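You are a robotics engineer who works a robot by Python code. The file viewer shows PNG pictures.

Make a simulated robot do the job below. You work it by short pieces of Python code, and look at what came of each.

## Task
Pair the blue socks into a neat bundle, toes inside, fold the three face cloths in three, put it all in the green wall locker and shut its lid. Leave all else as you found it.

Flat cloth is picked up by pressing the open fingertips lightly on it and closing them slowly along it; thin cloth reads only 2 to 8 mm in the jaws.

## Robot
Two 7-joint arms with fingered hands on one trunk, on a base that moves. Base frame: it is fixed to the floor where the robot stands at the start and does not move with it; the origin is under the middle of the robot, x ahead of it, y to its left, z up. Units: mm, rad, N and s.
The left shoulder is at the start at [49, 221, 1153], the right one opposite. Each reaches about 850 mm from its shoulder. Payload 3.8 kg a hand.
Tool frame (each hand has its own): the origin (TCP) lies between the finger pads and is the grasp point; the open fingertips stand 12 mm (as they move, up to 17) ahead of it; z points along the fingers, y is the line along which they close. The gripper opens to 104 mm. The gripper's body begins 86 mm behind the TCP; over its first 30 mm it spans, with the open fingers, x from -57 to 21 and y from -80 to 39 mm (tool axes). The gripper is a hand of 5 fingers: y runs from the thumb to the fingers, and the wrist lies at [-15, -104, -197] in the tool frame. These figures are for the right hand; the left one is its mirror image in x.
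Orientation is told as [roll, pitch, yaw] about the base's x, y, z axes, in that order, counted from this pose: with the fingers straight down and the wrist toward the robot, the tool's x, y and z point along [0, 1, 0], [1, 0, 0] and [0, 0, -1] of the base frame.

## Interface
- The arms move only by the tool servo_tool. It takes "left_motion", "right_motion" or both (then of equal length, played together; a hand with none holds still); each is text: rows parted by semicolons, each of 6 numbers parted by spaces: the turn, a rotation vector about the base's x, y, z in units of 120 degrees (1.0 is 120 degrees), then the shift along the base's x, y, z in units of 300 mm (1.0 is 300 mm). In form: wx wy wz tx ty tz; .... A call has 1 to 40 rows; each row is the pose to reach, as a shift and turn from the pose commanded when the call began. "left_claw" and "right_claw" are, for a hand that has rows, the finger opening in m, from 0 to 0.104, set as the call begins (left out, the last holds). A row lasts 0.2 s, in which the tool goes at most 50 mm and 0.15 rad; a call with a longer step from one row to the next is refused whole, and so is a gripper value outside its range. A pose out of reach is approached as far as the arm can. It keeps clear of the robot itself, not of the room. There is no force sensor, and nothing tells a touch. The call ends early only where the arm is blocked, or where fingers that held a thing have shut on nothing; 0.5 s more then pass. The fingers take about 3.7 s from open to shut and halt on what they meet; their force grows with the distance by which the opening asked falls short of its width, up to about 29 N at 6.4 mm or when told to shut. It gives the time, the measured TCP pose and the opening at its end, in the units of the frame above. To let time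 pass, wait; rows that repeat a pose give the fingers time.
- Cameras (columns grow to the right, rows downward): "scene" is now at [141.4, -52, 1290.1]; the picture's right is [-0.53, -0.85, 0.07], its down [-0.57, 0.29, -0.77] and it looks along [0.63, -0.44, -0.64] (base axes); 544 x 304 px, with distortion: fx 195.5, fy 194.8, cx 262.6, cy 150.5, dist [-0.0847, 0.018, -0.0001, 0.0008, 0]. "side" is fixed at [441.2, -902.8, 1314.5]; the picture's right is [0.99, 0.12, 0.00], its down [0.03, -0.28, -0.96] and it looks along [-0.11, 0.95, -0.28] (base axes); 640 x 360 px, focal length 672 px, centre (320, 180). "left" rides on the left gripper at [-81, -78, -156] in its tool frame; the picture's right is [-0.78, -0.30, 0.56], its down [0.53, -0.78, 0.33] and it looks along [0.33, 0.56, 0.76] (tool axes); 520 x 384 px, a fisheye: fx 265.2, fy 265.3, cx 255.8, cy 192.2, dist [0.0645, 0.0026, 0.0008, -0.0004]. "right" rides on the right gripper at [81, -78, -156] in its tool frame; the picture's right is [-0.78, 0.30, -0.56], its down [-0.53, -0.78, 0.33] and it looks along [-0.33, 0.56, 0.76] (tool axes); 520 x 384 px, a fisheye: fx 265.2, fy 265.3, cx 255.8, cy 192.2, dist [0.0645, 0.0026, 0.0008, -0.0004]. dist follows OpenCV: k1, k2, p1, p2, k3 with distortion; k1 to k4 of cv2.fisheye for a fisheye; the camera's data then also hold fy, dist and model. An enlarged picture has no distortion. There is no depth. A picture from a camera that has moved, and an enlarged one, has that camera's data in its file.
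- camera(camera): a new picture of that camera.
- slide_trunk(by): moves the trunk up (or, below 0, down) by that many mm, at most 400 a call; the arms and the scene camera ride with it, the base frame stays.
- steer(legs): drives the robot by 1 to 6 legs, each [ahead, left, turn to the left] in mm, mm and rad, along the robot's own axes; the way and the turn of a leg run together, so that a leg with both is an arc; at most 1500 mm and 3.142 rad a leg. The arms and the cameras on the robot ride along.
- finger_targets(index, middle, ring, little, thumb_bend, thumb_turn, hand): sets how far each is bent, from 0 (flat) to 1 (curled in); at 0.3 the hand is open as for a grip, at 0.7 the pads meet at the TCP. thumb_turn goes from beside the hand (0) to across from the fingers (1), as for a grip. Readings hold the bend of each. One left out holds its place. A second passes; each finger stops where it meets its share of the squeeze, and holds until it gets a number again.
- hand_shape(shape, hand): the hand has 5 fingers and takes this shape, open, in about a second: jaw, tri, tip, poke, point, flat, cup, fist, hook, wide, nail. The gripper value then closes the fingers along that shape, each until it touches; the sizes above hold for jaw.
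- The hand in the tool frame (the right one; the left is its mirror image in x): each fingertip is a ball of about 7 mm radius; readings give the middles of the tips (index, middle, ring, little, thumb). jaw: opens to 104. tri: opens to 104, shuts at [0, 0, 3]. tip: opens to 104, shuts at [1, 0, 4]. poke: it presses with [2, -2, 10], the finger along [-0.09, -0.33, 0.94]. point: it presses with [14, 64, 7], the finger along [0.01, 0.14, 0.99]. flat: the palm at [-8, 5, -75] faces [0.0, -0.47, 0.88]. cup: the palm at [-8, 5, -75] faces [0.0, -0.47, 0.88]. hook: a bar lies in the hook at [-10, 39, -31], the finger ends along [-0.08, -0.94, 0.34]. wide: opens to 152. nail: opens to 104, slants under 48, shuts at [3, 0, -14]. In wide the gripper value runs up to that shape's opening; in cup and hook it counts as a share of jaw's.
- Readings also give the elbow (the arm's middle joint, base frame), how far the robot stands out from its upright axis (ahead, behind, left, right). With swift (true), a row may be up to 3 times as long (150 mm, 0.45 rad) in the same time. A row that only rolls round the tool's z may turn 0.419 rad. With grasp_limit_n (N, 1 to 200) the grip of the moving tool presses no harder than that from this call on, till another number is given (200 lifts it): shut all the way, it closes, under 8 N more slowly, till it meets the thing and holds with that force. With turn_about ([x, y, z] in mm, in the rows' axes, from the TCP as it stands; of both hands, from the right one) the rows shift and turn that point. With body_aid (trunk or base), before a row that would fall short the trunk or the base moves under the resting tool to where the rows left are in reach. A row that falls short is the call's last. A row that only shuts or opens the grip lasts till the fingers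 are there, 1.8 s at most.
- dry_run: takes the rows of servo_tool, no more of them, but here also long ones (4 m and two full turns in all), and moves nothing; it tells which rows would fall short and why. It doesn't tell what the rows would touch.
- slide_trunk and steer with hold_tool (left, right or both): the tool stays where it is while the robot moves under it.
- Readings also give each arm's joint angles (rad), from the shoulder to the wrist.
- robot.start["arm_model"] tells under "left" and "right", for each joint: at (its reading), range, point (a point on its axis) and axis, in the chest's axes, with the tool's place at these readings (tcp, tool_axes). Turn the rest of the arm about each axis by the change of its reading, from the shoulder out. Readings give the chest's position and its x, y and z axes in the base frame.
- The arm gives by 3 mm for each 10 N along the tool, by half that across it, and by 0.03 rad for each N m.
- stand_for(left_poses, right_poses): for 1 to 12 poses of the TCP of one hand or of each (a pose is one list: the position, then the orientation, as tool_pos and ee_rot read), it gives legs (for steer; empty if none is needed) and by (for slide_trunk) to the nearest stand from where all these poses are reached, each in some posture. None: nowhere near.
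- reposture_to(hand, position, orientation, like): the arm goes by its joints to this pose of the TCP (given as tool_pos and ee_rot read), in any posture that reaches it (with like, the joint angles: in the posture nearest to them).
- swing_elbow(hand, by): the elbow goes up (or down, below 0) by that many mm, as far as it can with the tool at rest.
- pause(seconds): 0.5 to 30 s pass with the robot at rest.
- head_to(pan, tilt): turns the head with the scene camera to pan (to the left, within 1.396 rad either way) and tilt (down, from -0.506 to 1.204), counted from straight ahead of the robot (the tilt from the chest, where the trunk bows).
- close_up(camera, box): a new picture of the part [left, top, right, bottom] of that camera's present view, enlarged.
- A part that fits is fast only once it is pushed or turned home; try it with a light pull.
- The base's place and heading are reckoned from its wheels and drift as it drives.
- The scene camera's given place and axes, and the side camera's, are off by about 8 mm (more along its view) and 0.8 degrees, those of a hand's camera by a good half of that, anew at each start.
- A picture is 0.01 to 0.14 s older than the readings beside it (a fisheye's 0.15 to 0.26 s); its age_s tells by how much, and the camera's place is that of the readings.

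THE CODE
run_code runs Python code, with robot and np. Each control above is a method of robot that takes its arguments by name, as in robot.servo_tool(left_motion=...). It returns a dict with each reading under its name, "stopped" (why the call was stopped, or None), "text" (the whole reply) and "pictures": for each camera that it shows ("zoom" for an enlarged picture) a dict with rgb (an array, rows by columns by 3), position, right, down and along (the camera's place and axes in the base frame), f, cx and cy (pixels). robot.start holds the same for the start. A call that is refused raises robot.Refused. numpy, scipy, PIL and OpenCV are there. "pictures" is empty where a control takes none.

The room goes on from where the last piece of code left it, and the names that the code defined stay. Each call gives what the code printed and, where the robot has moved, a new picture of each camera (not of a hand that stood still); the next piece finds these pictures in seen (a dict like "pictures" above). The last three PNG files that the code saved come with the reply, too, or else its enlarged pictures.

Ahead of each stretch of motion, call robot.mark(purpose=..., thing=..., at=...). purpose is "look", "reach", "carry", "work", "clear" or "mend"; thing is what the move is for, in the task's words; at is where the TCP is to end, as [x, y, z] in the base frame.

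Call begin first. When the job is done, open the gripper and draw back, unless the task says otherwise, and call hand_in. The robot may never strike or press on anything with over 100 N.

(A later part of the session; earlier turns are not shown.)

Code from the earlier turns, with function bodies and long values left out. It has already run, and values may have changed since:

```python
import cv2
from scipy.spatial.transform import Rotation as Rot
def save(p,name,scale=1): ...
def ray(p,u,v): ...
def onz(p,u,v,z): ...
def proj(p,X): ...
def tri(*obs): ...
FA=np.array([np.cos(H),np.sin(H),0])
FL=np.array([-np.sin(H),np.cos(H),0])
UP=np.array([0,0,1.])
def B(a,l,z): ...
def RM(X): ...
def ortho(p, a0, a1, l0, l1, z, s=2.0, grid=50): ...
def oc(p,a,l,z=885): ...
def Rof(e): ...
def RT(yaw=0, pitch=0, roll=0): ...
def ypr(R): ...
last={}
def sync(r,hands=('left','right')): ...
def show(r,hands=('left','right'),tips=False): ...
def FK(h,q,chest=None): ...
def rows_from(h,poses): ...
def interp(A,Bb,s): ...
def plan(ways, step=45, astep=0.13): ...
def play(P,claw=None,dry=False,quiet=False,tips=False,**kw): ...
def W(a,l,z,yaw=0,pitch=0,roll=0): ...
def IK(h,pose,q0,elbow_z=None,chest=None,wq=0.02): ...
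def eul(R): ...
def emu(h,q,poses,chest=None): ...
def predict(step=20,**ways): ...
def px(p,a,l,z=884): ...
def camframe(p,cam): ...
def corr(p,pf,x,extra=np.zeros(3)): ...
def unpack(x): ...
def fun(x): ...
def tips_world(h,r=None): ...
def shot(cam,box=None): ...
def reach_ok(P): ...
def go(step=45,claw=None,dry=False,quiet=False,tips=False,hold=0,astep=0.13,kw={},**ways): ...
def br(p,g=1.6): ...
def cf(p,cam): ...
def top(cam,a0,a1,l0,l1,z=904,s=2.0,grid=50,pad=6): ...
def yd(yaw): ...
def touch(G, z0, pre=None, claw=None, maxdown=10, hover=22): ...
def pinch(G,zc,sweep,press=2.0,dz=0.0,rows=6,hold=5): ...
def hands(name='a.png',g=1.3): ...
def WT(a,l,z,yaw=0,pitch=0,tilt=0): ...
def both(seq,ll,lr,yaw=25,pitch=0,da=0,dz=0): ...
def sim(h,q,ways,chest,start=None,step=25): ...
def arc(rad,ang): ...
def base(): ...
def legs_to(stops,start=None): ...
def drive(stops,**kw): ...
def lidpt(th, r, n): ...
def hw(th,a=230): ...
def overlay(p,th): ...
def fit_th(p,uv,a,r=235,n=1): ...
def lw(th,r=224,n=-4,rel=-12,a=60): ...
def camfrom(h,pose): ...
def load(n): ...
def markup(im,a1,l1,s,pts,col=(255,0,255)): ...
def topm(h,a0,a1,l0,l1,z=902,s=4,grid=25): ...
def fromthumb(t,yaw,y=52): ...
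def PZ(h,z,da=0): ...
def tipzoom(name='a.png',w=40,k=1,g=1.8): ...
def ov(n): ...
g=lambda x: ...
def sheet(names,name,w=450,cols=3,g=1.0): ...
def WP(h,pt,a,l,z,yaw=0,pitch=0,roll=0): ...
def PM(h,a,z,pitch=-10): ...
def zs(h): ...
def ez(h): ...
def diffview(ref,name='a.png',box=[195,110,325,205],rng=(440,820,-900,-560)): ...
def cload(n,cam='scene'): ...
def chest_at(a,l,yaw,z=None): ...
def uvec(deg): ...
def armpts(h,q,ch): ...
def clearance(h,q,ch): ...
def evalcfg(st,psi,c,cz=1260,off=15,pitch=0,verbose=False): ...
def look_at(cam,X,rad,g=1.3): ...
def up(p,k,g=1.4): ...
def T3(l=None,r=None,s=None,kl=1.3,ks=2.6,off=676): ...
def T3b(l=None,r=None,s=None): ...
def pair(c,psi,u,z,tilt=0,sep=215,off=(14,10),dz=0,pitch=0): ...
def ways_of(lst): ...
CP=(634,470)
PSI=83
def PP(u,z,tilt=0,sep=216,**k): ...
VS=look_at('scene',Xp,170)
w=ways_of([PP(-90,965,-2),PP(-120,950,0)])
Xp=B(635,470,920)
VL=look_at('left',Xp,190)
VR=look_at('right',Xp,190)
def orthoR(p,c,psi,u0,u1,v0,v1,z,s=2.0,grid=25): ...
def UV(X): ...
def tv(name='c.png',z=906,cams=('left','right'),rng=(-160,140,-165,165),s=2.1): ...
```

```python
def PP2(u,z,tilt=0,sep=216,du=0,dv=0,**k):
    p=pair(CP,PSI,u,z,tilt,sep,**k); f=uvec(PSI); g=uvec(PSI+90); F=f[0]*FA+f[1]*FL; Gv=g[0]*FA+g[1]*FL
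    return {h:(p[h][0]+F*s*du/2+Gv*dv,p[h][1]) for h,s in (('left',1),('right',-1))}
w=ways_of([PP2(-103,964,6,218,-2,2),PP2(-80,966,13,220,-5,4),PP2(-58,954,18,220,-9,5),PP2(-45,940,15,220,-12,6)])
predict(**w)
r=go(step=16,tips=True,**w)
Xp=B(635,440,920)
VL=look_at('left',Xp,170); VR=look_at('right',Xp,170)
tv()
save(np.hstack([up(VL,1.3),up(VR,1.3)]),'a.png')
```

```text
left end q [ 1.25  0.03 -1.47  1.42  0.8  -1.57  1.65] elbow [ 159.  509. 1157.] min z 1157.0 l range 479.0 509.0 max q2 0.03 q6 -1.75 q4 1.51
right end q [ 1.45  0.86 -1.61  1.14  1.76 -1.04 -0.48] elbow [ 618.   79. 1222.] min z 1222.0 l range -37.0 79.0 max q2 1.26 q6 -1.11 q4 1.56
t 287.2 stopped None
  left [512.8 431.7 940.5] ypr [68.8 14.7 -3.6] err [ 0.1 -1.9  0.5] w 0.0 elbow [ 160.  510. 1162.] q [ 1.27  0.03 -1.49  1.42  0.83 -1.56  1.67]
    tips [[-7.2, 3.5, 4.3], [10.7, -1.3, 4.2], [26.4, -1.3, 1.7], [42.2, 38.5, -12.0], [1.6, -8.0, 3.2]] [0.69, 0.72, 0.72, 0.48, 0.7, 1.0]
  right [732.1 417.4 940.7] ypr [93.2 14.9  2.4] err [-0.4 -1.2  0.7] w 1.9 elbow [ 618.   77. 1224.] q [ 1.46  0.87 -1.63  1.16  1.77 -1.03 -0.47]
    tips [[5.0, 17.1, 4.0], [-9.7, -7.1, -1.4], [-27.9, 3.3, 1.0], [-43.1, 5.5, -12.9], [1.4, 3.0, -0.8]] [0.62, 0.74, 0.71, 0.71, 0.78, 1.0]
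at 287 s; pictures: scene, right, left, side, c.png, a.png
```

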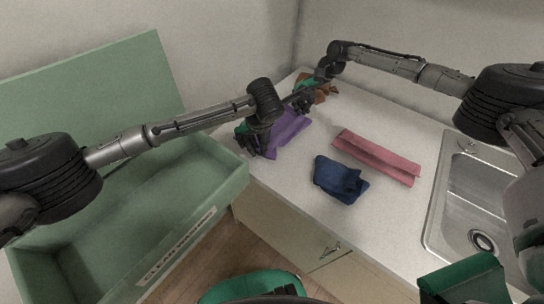

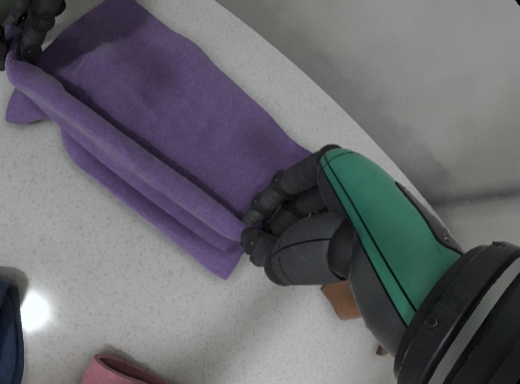

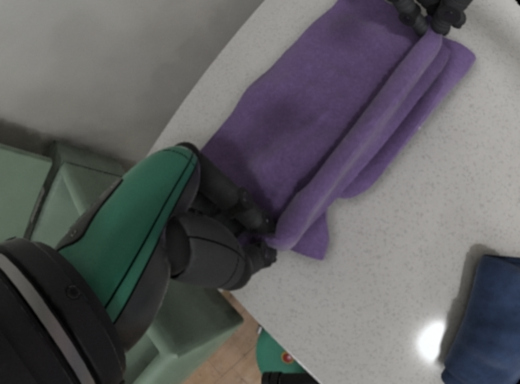

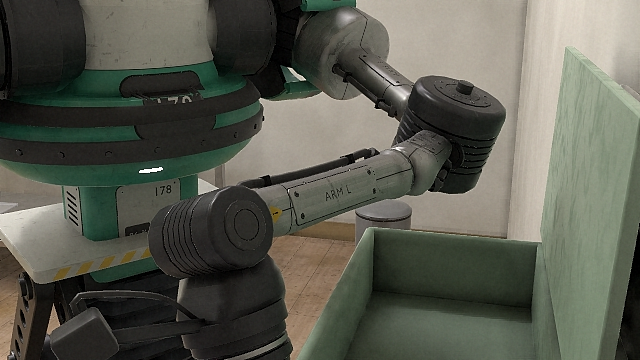

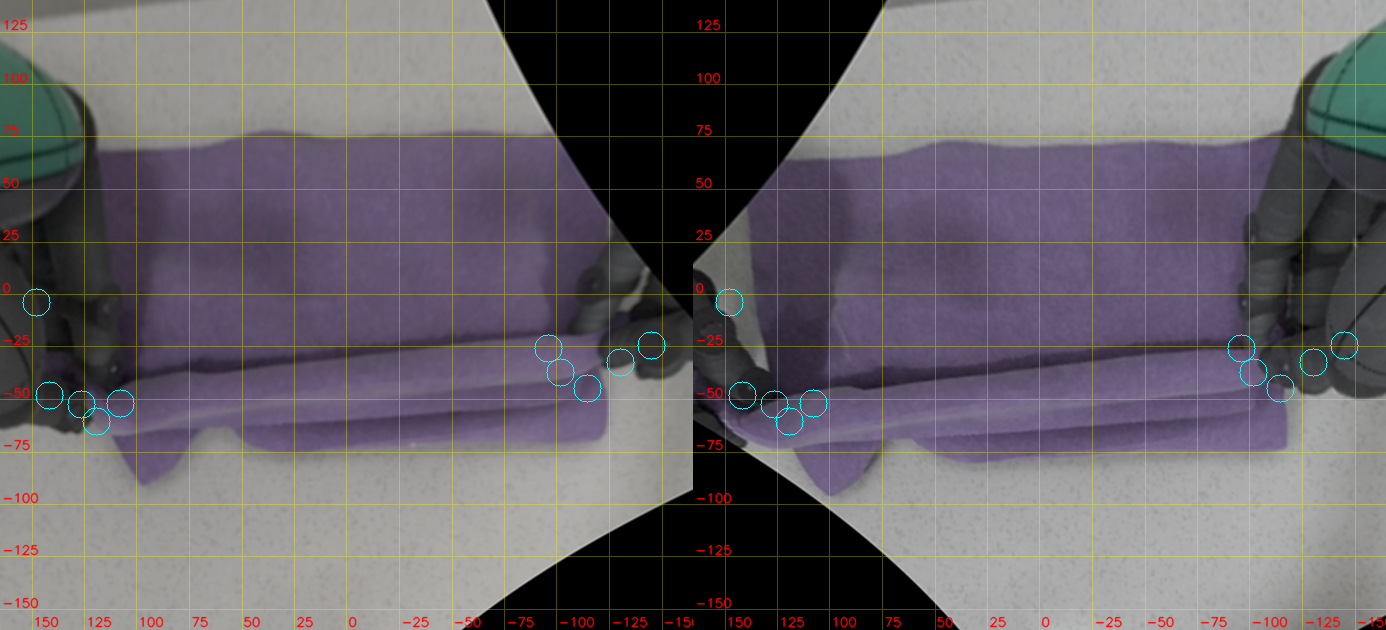

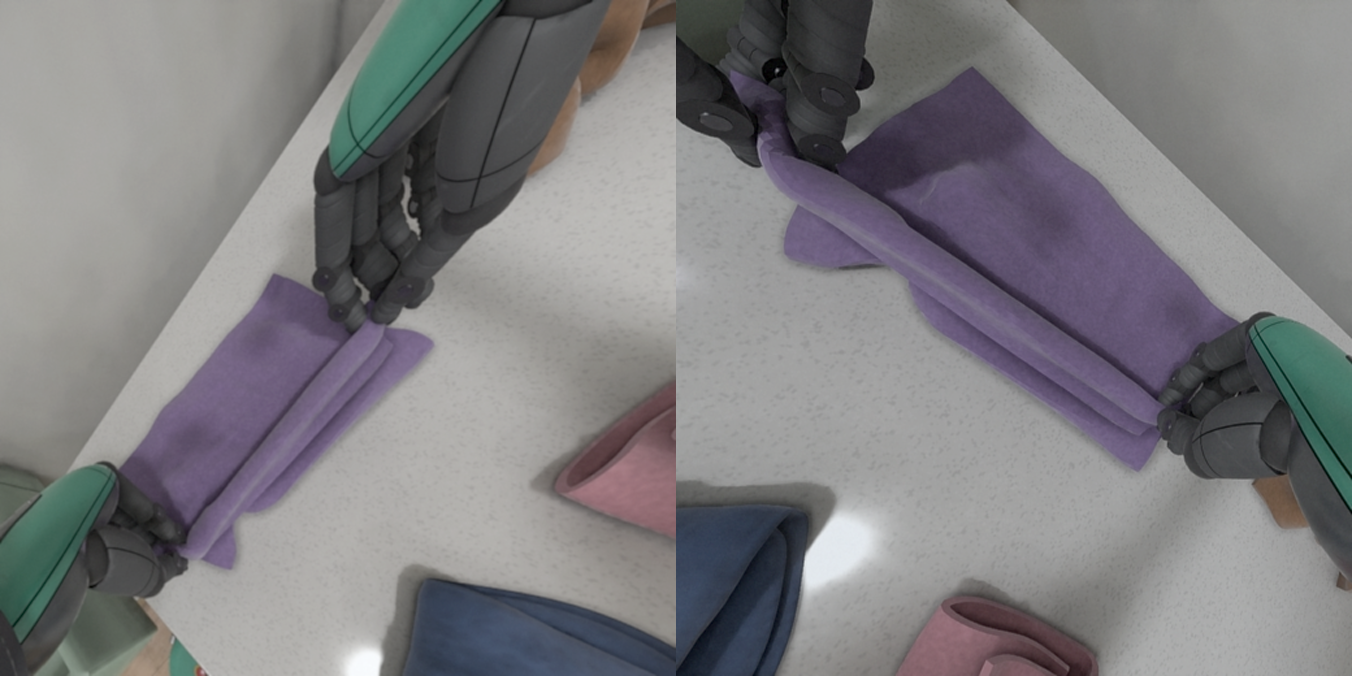

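```python
w=ways_of([PP2(-45,946,10,222,-12,6),PP2(-45,962,4,224,-12,6)])
r=go(step=4,claw=56,hold=2,tips=True,**w)
Xp=B(635,440,920)
VL=look_at('left',Xp,170); VR=look_at('right',Xp,170)
tv()
save(np.hstack([up(VL,1.3),up(VR,1.3)]),'a.png')
```

```text
t 289.1 stopped None
  left [510.1 432.  962.1] ypr [69.1  3.9 -1.1] err [-0.6 -1.7  0.1] w 56.2 elbow [ 169.  508. 1176.] q [ 1.33  0.   -1.55  1.5   0.71 -1.66  1.76]
    tips [[-6.3, 35.2, 4.0], [10.8, 35.7, 4.6], [27.7, 35.1, 1.2], [43.6, 37.8, -12.0], [-0.2, -36.2, 3.1]] [0.48, 0.49, 0.48, 0.49, 0.48, 1.0]
  right [734.5 417.4 962.8] ypr [92.9  3.9  0.6] err [ 0.1 -1.   0.8] w 55.1 elbow [ 621.   32. 1225.] q [ 1.43  1.02 -1.57  1.33  1.79 -0.88 -0.51]
    tips [[5.7, 34.1, 3.4], [-10.8, 35.0, 3.6], [-26.8, 35.6, 0.4], [-42.9, 37.8, -12.0], [0.8, -35.7, 2.8]] [0.48, 0.48, 0.49, 0.48, 0.5, 1.0]
at 289 s; pictures: scene, right, left, side, c.png, a.png
```

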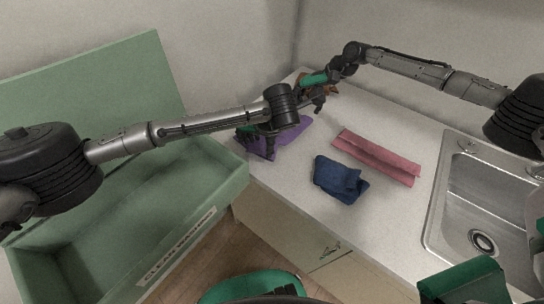

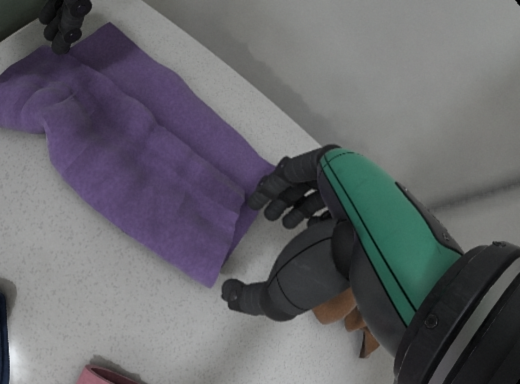

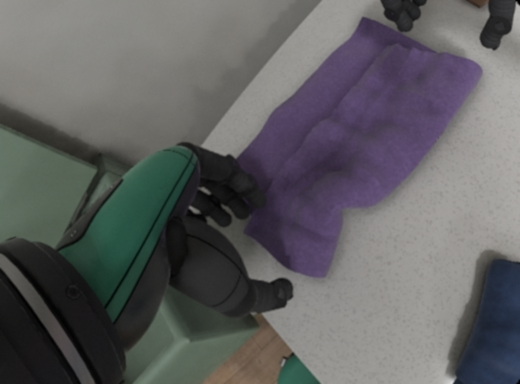

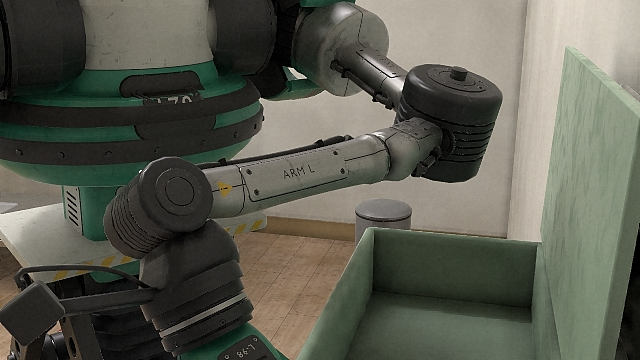

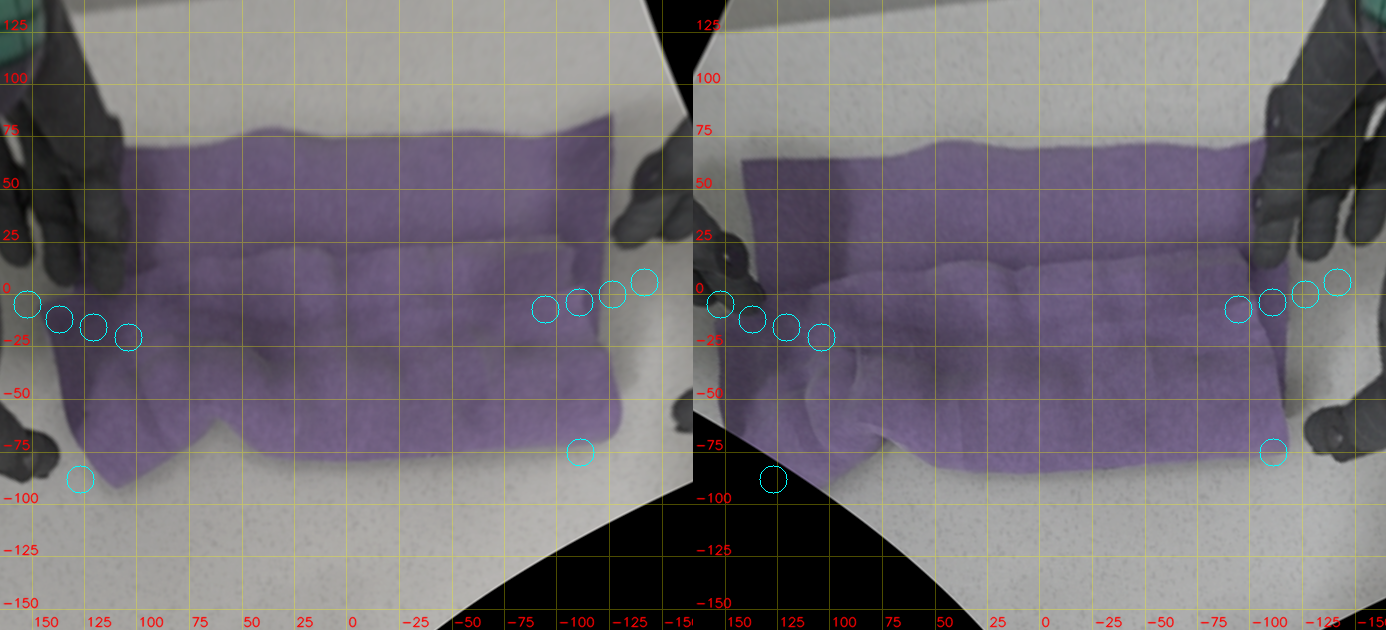

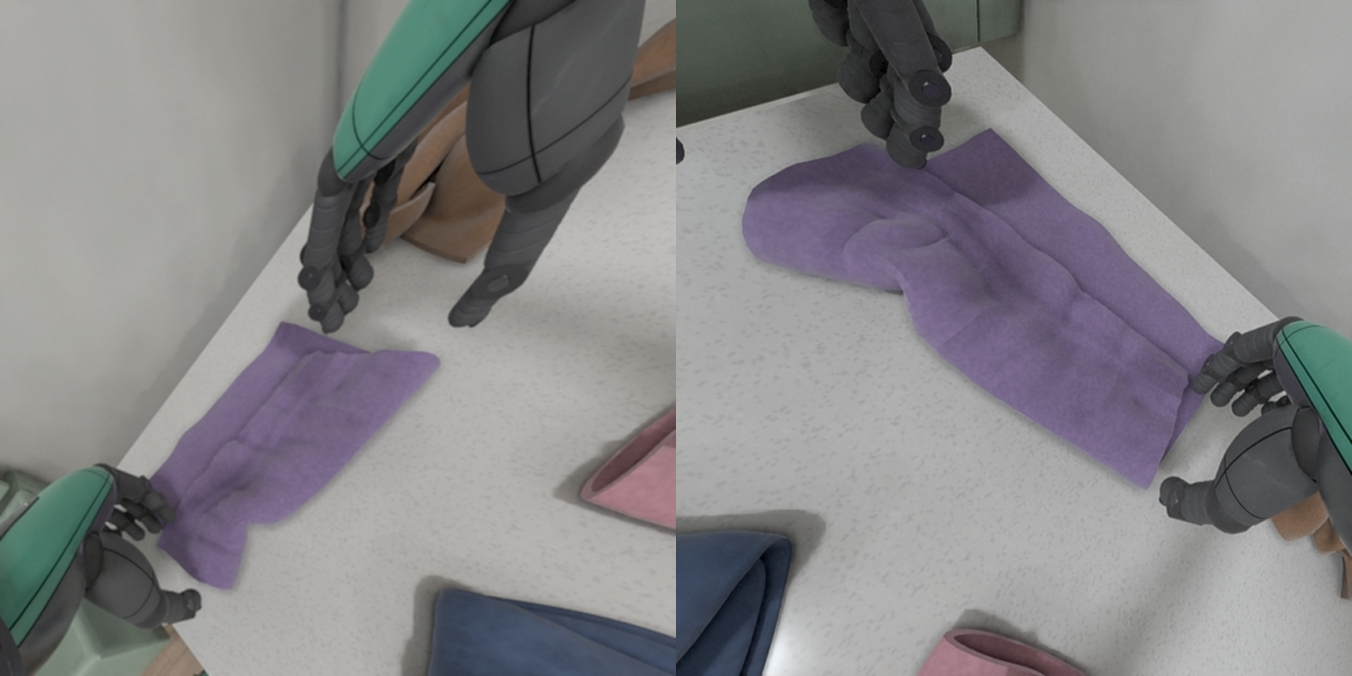

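```python
def AL(u,v): return np.array(CP,float)+uvec(PSI)*u+uvec(PSI+90)*v
xl=AL(52,116); xr=AL(60,-100)
G={'left':(xl[0],xl[1],PSI-14,2.5),'right':(xr[0],xr[1],PSI+10,2.5)}
predict(left=[W(*xl,950,PSI-14,2.5),W(*xl,920,PSI-14,2.5)],right=[W(*xr,950,PSI+10,2.5),W(*xr,920,PSI+10,2.5)])
robot.mark(purpose='mend',thing='purple face cloth',at=list(B(*AL(56,8),921)))
ml=AL(25,116); mr=AL(33,-102)
r=go(step=[35,20],claw=34,left=[W(*ml,962,PSI-14,3),W(*xl,942,PSI-14,2.5)],right=[W(*mr,962,PSI+10,3),W(*xr,942,PSI+10,2.5)],tips=True)
tv(rng=(-110,130,-165,165))
hands('a.png')
```

```text
left end q [ 1.31  0.05 -1.58  1.24  0.68 -1.42  1.57] elbow [ 157.  515. 1170.] min z 1170.0 l range 511.0 521.0 max q2 0.06 q6 -1.63 q4 1.47
right end q [ 1.36  0.6  -1.52  0.78  1.87 -0.85 -0.69] elbow [ 592.  149. 1194.] min z 1194.0 l range 51.0 149.0 max q2 0.96 q6 -0.89 q4 1.26
t 290.8 stopped None
  left [524.4 534.5 942. ] ypr [69.   2.4  0. ] err [-0.8 -1.2  0. ] w 32.6 elbow [ 156.  520. 1179.] q [ 1.34  0.06 -1.56  1.28  0.71 -1.46  1.57]
    tips [[-5.7, 22.5, 3.9], [11.7, 23.6, 4.0], [28.0, 25.3, -0.1], [42.8, 27.1, -12.0], [-0.1, -24.0, 3.2]] [0.57, 0.57, 0.56, 0.57, 0.57, 1.0]
  right [739.7 515.6 942.3] ypr [92.8  2.7  0.1] err [-0.8 -1.8  0.3] w 32.9 elbow [ 598.  141. 1206.] q [ 1.41  0.64 -1.54  0.85  1.86 -0.87 -0.64]
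    tips [[5.0, 24.2, 3.8], [-11.3, 23.5, 4.7], [-26.6, 25.7, -0.5], [-42.6, 26.5, -12.1], [0.0, -24.5, 2.8]] [0.57, 0.58, 0.57, 0.56, 0.58, 1.0]
at 291 s; pictures: scene, right, left, side, c.png, a.png
```

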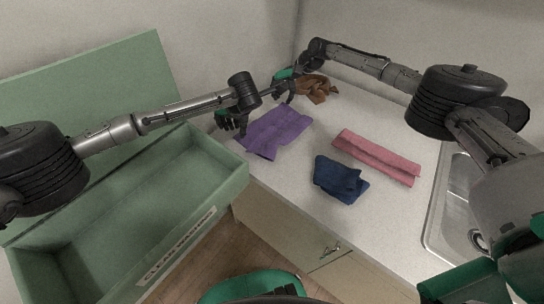

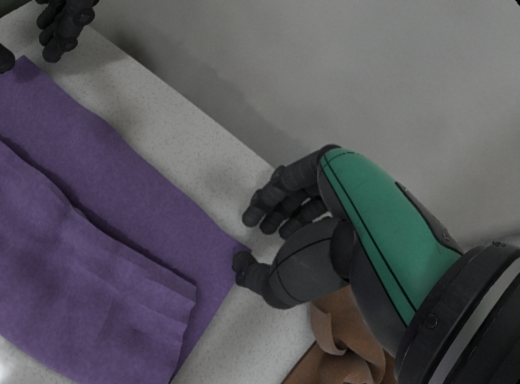

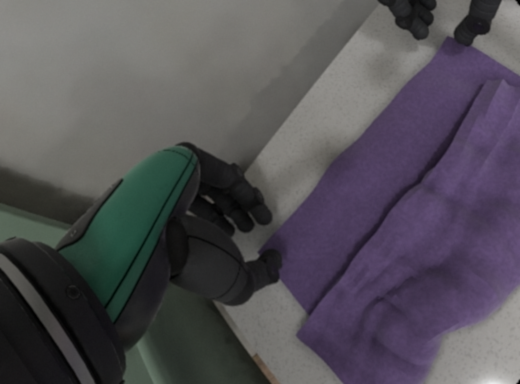

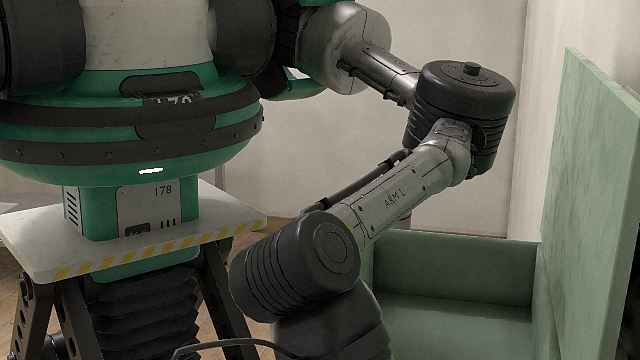

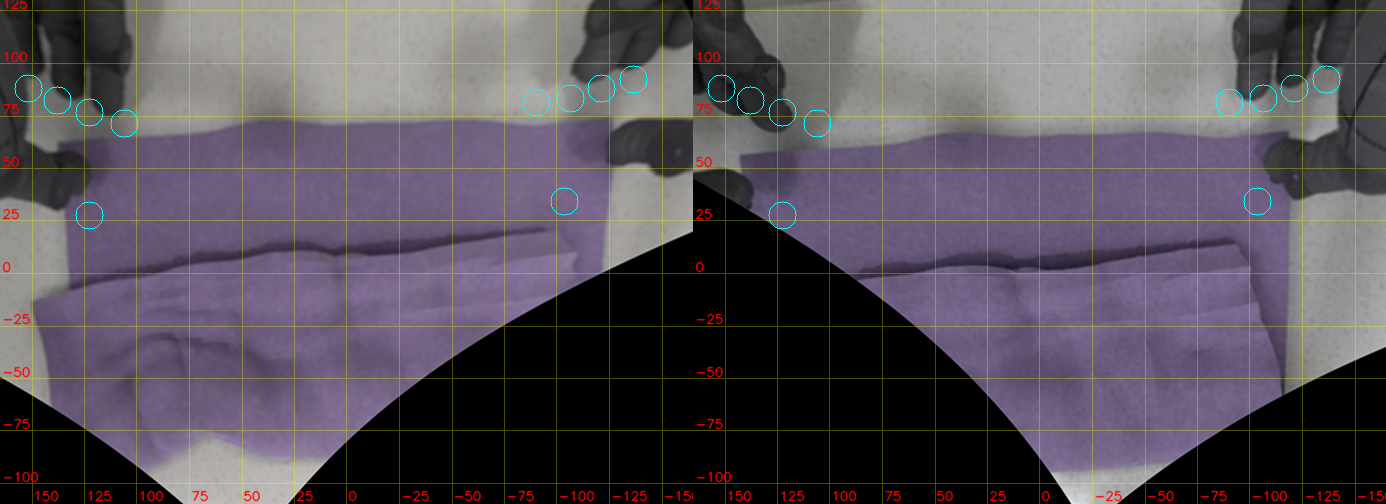

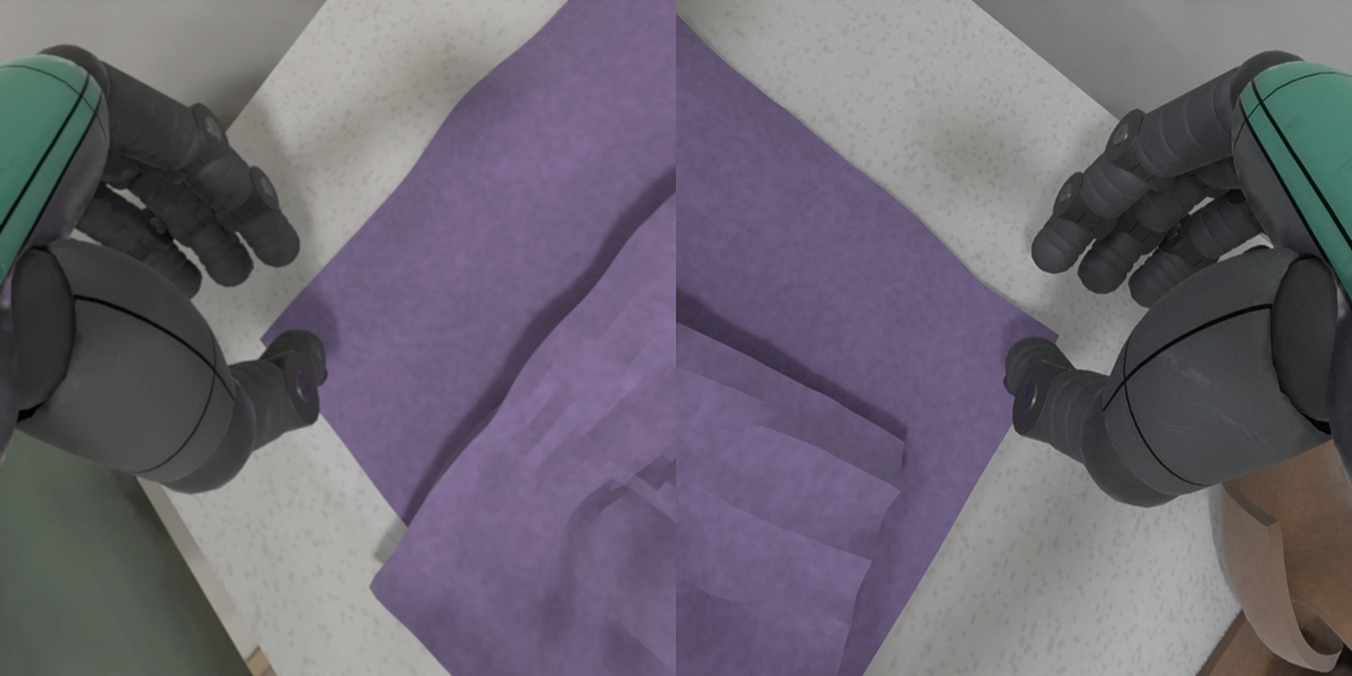

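```python
xl=AL(52,113); xr=AL(53,-98)
G={'left':(xl[0],xl[1],PSI-14,2.5),'right':(xr[0],xr[1],PSI+10,2.5)}
zc=touch(G,{'left':921.5,'right':921},hover=12)
robot.mark(purpose='work',thing='purple face cloth',at=list(B(*AL(41,8),919)))
r=pinch(G,zc,-11,press=2.2)
hands('a.png')
```

```text
t 292.9 stopped None
  left [527.6 534.  921.9] ypr [69.1  2.2 -0.2] err [-0.6 -1.4  2.4] w 34.0 elbow [ 159.  514. 1169.] q [ 1.31  0.04 -1.58  1.23  0.68 -1.43  1.57]
    tips [[-5.6, 24.3, 4.4], [11.7, 23.6, 4.0], [28.0, 25.3, -0.1], [42.8, 27.1, -12.0], [0.5, -24.3, 3.4]] [0.57, 0.57, 0.56, 0.57, 0.56, 1.0]
  right [737.3 509.5 919.3] ypr [92.8  2.6  0. ] err [-0.4 -1.1  2.8] w 37.0 elbow [ 597.  137. 1195.] q [ 1.36  0.64 -1.53  0.86  1.85 -0.84 -0.65]
    tips [[5.0, 24.2, 3.8], [-10.9, 23.6, 4.1], [-26.6, 25.7, -0.5], [-42.6, 26.5, -12.1], [0.0, -25.3, 2.3]] [0.57, 0.57, 0.57, 0.56, 0.54, 1.0]
t 295.6 stopped None
  left [524.1 522.6 922.9] ypr [69.   2.3 -0.1] err [-0.1 -2.5  3.2] w 0.0 elbow [ 159.  515. 1171.] q [ 1.32  0.04 -1.59  1.27  0.69 -1.44  1.6 ]
    tips [[-6.6, 6.4, 5.2], [12.1, 2.3, 4.6], [28.2, -0.2, 0.0], [43.0, 1.3, -12.3], [0.1, -9.1, 3.9]] [0.67, 0.71, 0.72, 0.72, 0.7, 1.0]
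  right [738.3 497.7 919.9] ypr [93.2  2.2 -0.1] err [ 0.  -2.   2.8] w 3.3 elbow [ 602.  123. 1196.] q [ 1.35  0.7  -1.53  0.92  1.85 -0.83 -0.65]
    tips [[11.5, 11.6, 4.3], [-10.5, 4.4, 1.9], [-27.0, 2.9, -0.1], [-42.6, 5.4, -11.7], [4.9, -0.1, -0.7]] [0.65, 0.71, 0.71, 0.71, 0.7, 1.0]
at 296 s; pictures: scene, right, left, side, a.png
```

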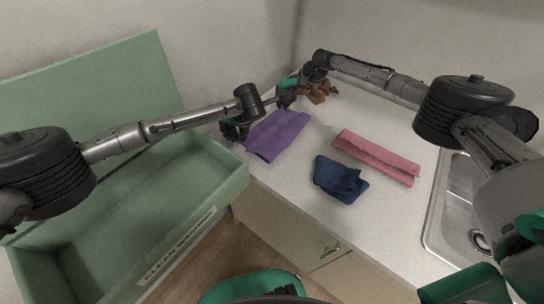

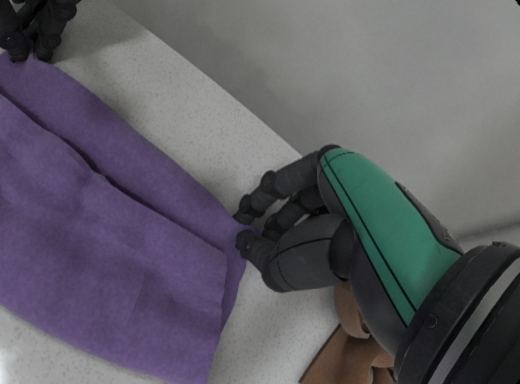

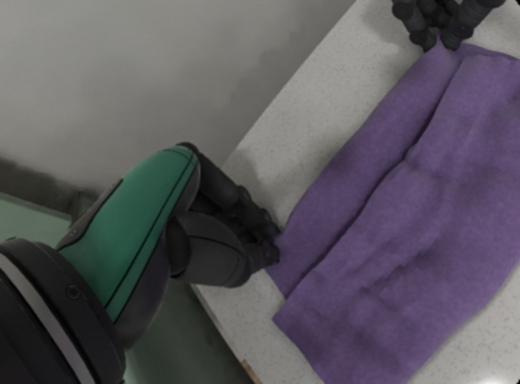

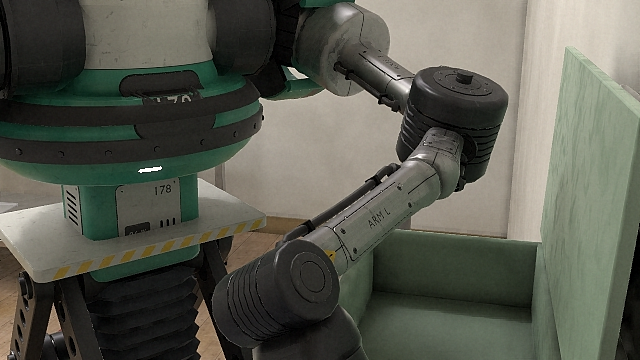

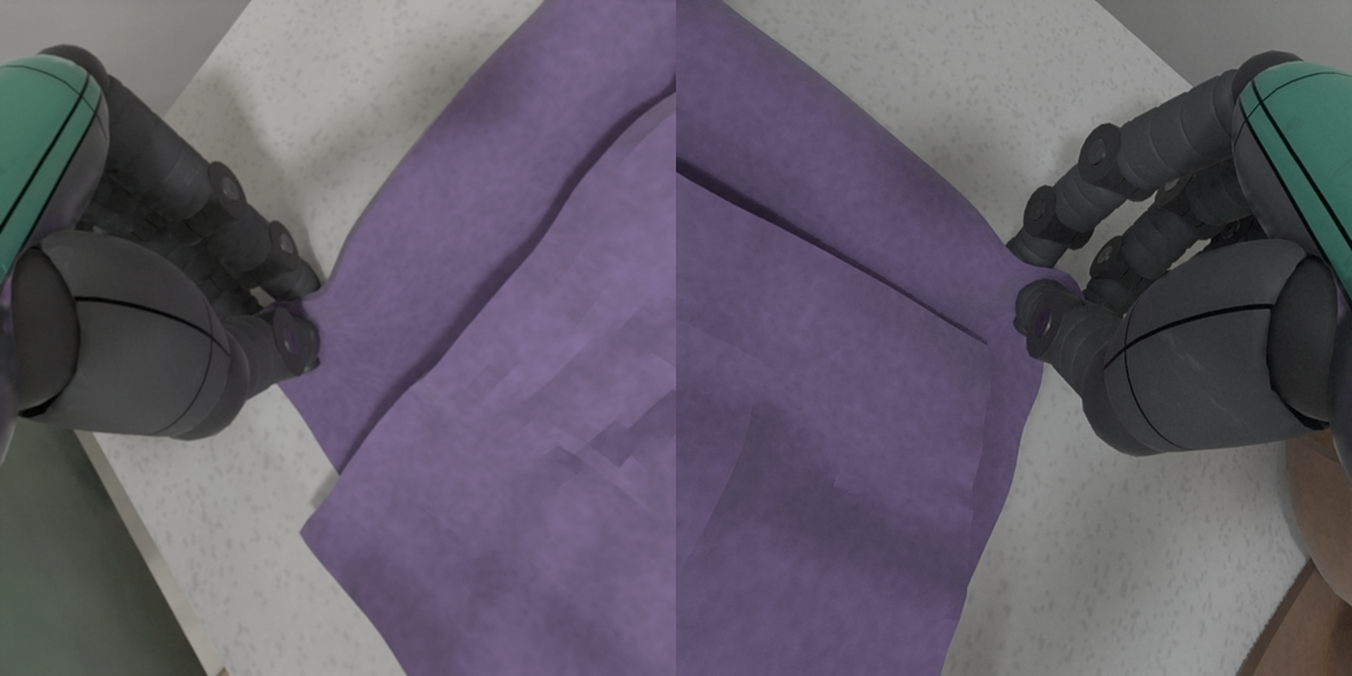

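```python
def Q(u,z,tilt=0,sep=217,du=0,dv=7): return PP2(u,z,tilt,sep,du,dv)
w=ways_of([Q(40,945,2),Q(20,1020,0),Q(-25,1100,-5),Q(-70,1180,-10)])
predict(**w)
robot.mark(purpose='work',thing='purple face cloth',at=list(B(*AL(-70,7),1180)))
r=go(step=[13,28,30,30],tips=True,**w)
Xp=B(*AL(-70,7),1050)
VL=look_at('left',Xp,170); VR=look_at('right',Xp,170); VS=look_at('scene',Xp,200)
save(np.hstack([up(VL,1.3),up(VR,1.3)]),'a.png'); save(up(VS,2.4),'b.png')
```

```text
left end q [ 1.71 -0.13 -1.37  1.53  0.84 -2.01  1.67] elbow [ 200.  487. 1291.] min z 1176.0 l range 487.0 524.0 max q2 0.06 q6 -2.01 q4 1.54
right end q [ 1.69  1.27 -1.39  1.58  1.89 -1.06 -0.43] elbow [ 613.  -39. 1273.] min z 1201.0 l range -39.0 121.0 max q2 1.27 q6 -1.06 q4 1.58
t 299.0 stopped None
  left [ 511.   413.7 1179.7] ypr [68.9 -9.5  2.2] err [ 0.1 -0.9 -0.3] w 0.0 elbow [ 188.  482. 1350.] q [ 1.94 -0.1  -1.55  1.53  1.12 -1.85  1.8 ]
    tips [[-6.6, 6.4, 5.2], [13.6, 2.2, 4.6], [28.2, -0.2, 0.0], [43.0, 1.3, -12.3], [-0.1, -8.5, 4.3]] [0.66, 0.71, 0.72, 0.72, 0.7, 1.0]
  right [ 725.9  387.7 1180.3] ypr [93.2 -9.7 -1.8] err [-0.3 -0.5  0.3] w 1.5 elbow [ 612.  -41. 1275.] q [ 1.73  1.28 -1.43  1.59  1.9  -1.06 -0.43]
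    tips [[7.3, 12.9, 4.6], [-10.3, 3.6, 2.3], [-26.5, 2.1, -0.2], [-43.5, 5.3, -11.6], [3.4, 0.4, -1.3]] [0.64, 0.71, 0.71, 0.71, 0.71, 1.0]
at 300 s; pictures: scene, right, left, side, a.png, b.png
```

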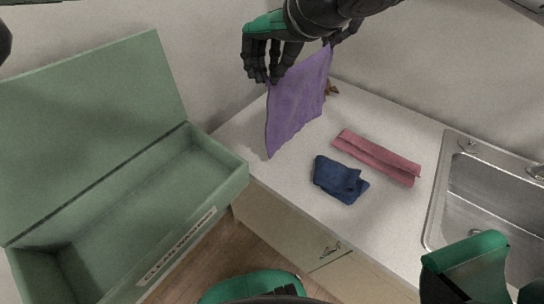

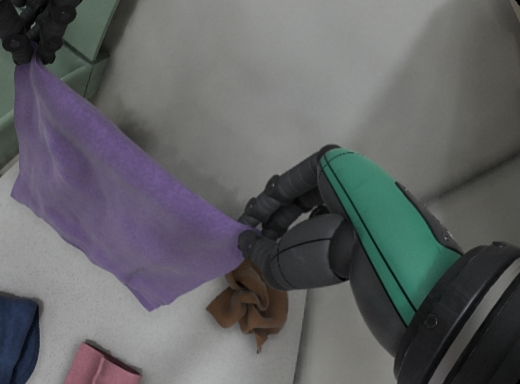

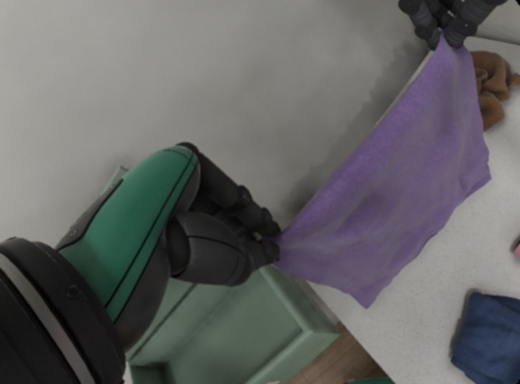

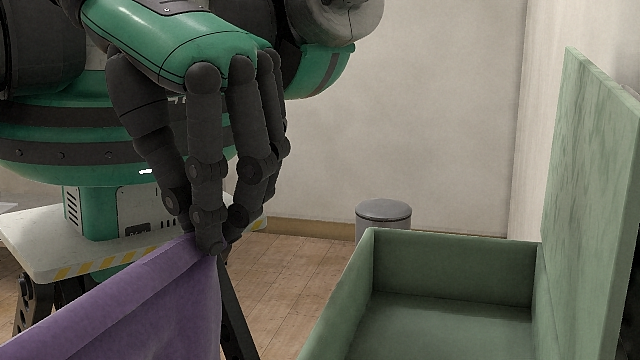

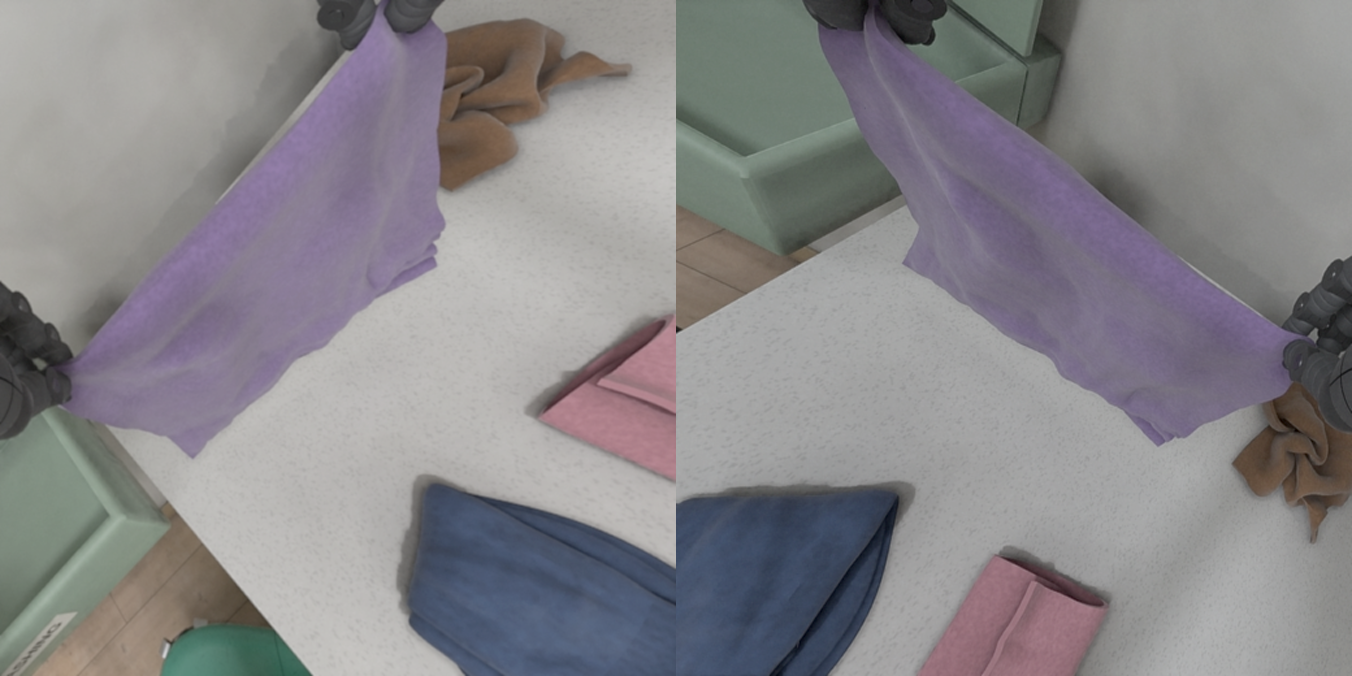

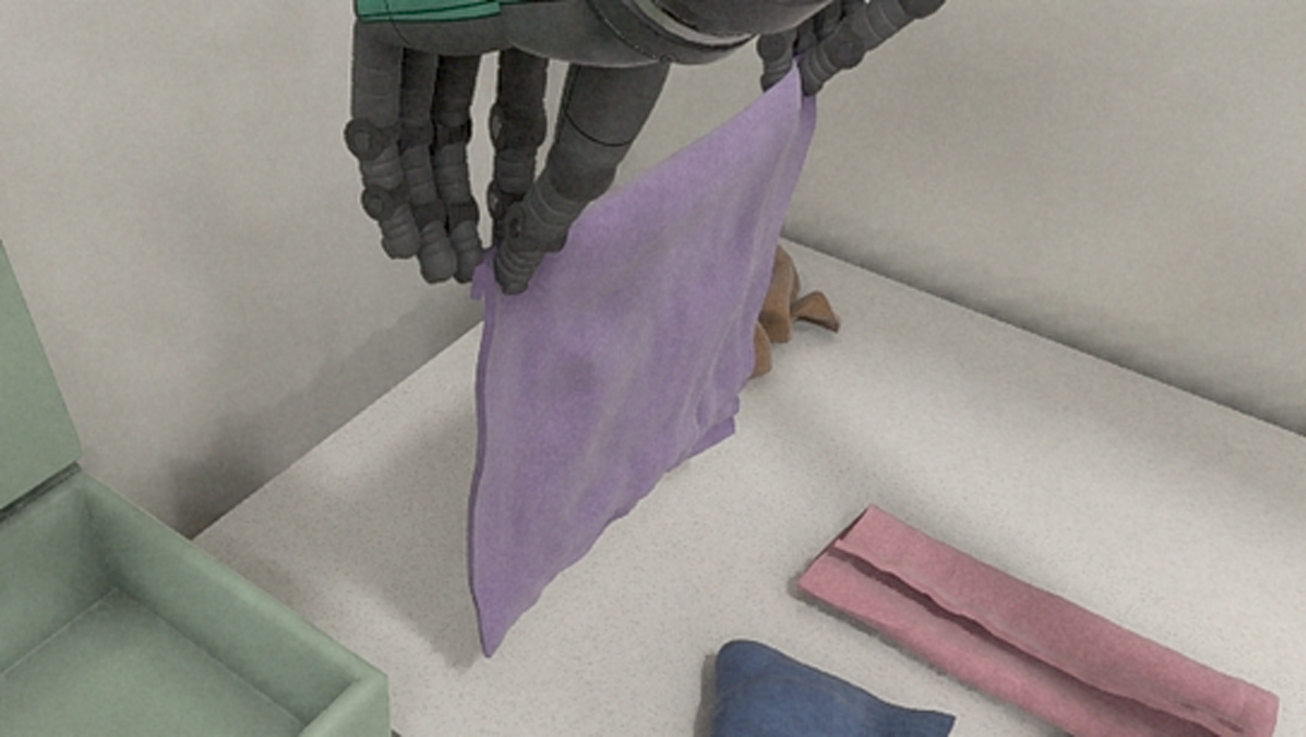

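```python
def T3u(l=None,r=None,s=None):
    X,e=T3(l,r,s,ks=2.4); return UV(B(*X)),e
print('BL',T3u((194,457),(903,264),(489,657)))
print('BR',T3u((437,265),(1159,445),(734,431)))
print('mid',T3u((325,346),(1053,362),(625,514)))
save(up(shot('side',[0,200,280,360]),2.0),'c.png')
```

```text
BL (array([-75.2, 124.7, 937.9]), [5.7, 9.6, 15.0])
BR (array([ -77.5, -116.1,  955.9]), [1.1, 5.6, 4.6])
mid (array([-72.6, -10.4, 953.6]), [10.5, 10.3, 7.8])
at 301 s; pictures: c.png
```

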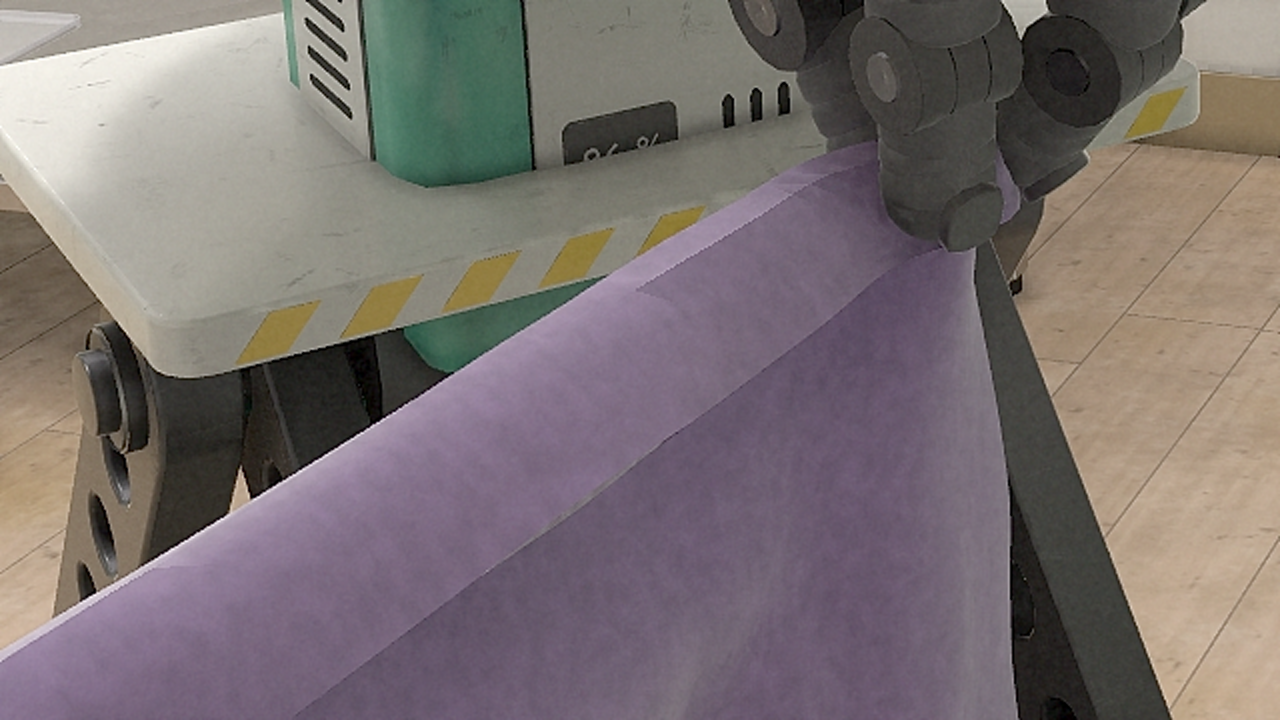

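```python
w=ways_of([Q(-108,1152,-6),Q(-100,1134,-4),Q(-70,1116,-2),Q(-30,1080,0),Q(20,1030,2),Q(60,992,2),Q(82,972,0)])
predict(**w)
r=go(step=[20,12,15,20,24,22,16],tips=True,**w)
Xp=B(*AL(0,7),920)
VL=look_at('left',Xp,170); VR=look_at('right',Xp,170); VS=look_at('scene',Xp,190)
save(np.hstack([up(VL,1.3),up(VR,1.3)]),'a.png'); save(up(VS,2.4),'b.png')
tv(cams=('left','right','scene'),rng=(-150,120,-160,160),s=1.5)
```

```text
left end q [ 1.58  0.07 -1.79  1.26  0.94 -1.34  1.63] elbow [ 161.  530. 1241.] min z 1241.0 l range 476.0 531.0 max q2 0.07 q6 -1.86 q4 1.56
right end q [ 1.44  0.58 -1.52  0.76  1.89 -0.9  -0.68] elbow [ 593.  159. 1215.] min z 1215.0 l range -66.0 159.0 max q2 1.37 q6 -1.08 q4 1.68
t 305.7 stopped None
  left [529.  564.  972.7] ypr [69.2 -0.1 -0.1] err [-0.3 -1.5  0.7] w 0.0 elbow [ 162.  528. 1246.] q [ 1.6   0.06 -1.82  1.26  0.96 -1.32  1.65]
    tips [[-6.6, 6.4, 5.2], [12.5, 1.5, 4.9], [28.2, -0.2, 0.0], [43.0, 1.3, -12.3], [-0.1, -8.5, 4.3]] [0.67, 0.71, 0.72, 0.72, 0.7, 1.0]
  right [744.  537.6 972. ] ypr [92.9 -0.1  0. ] err [-0.7 -1.4  0. ] w 1.5 elbow [ 593.  156. 1213.] q [ 1.43  0.59 -1.49  0.77  1.87 -0.9  -0.67]
    tips [[7.3, 12.9, 4.6], [-10.3, 3.6, 2.3], [-26.5, 2.1, -0.2], [-43.5, 5.3, -11.6], [3.4, 0.4, -1.3]] [0.64, 0.71, 0.71, 0.71, 0.71, 1.0]
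at 306 s; pictures: scene, right, left, side, a.png, b.png, c.png
```

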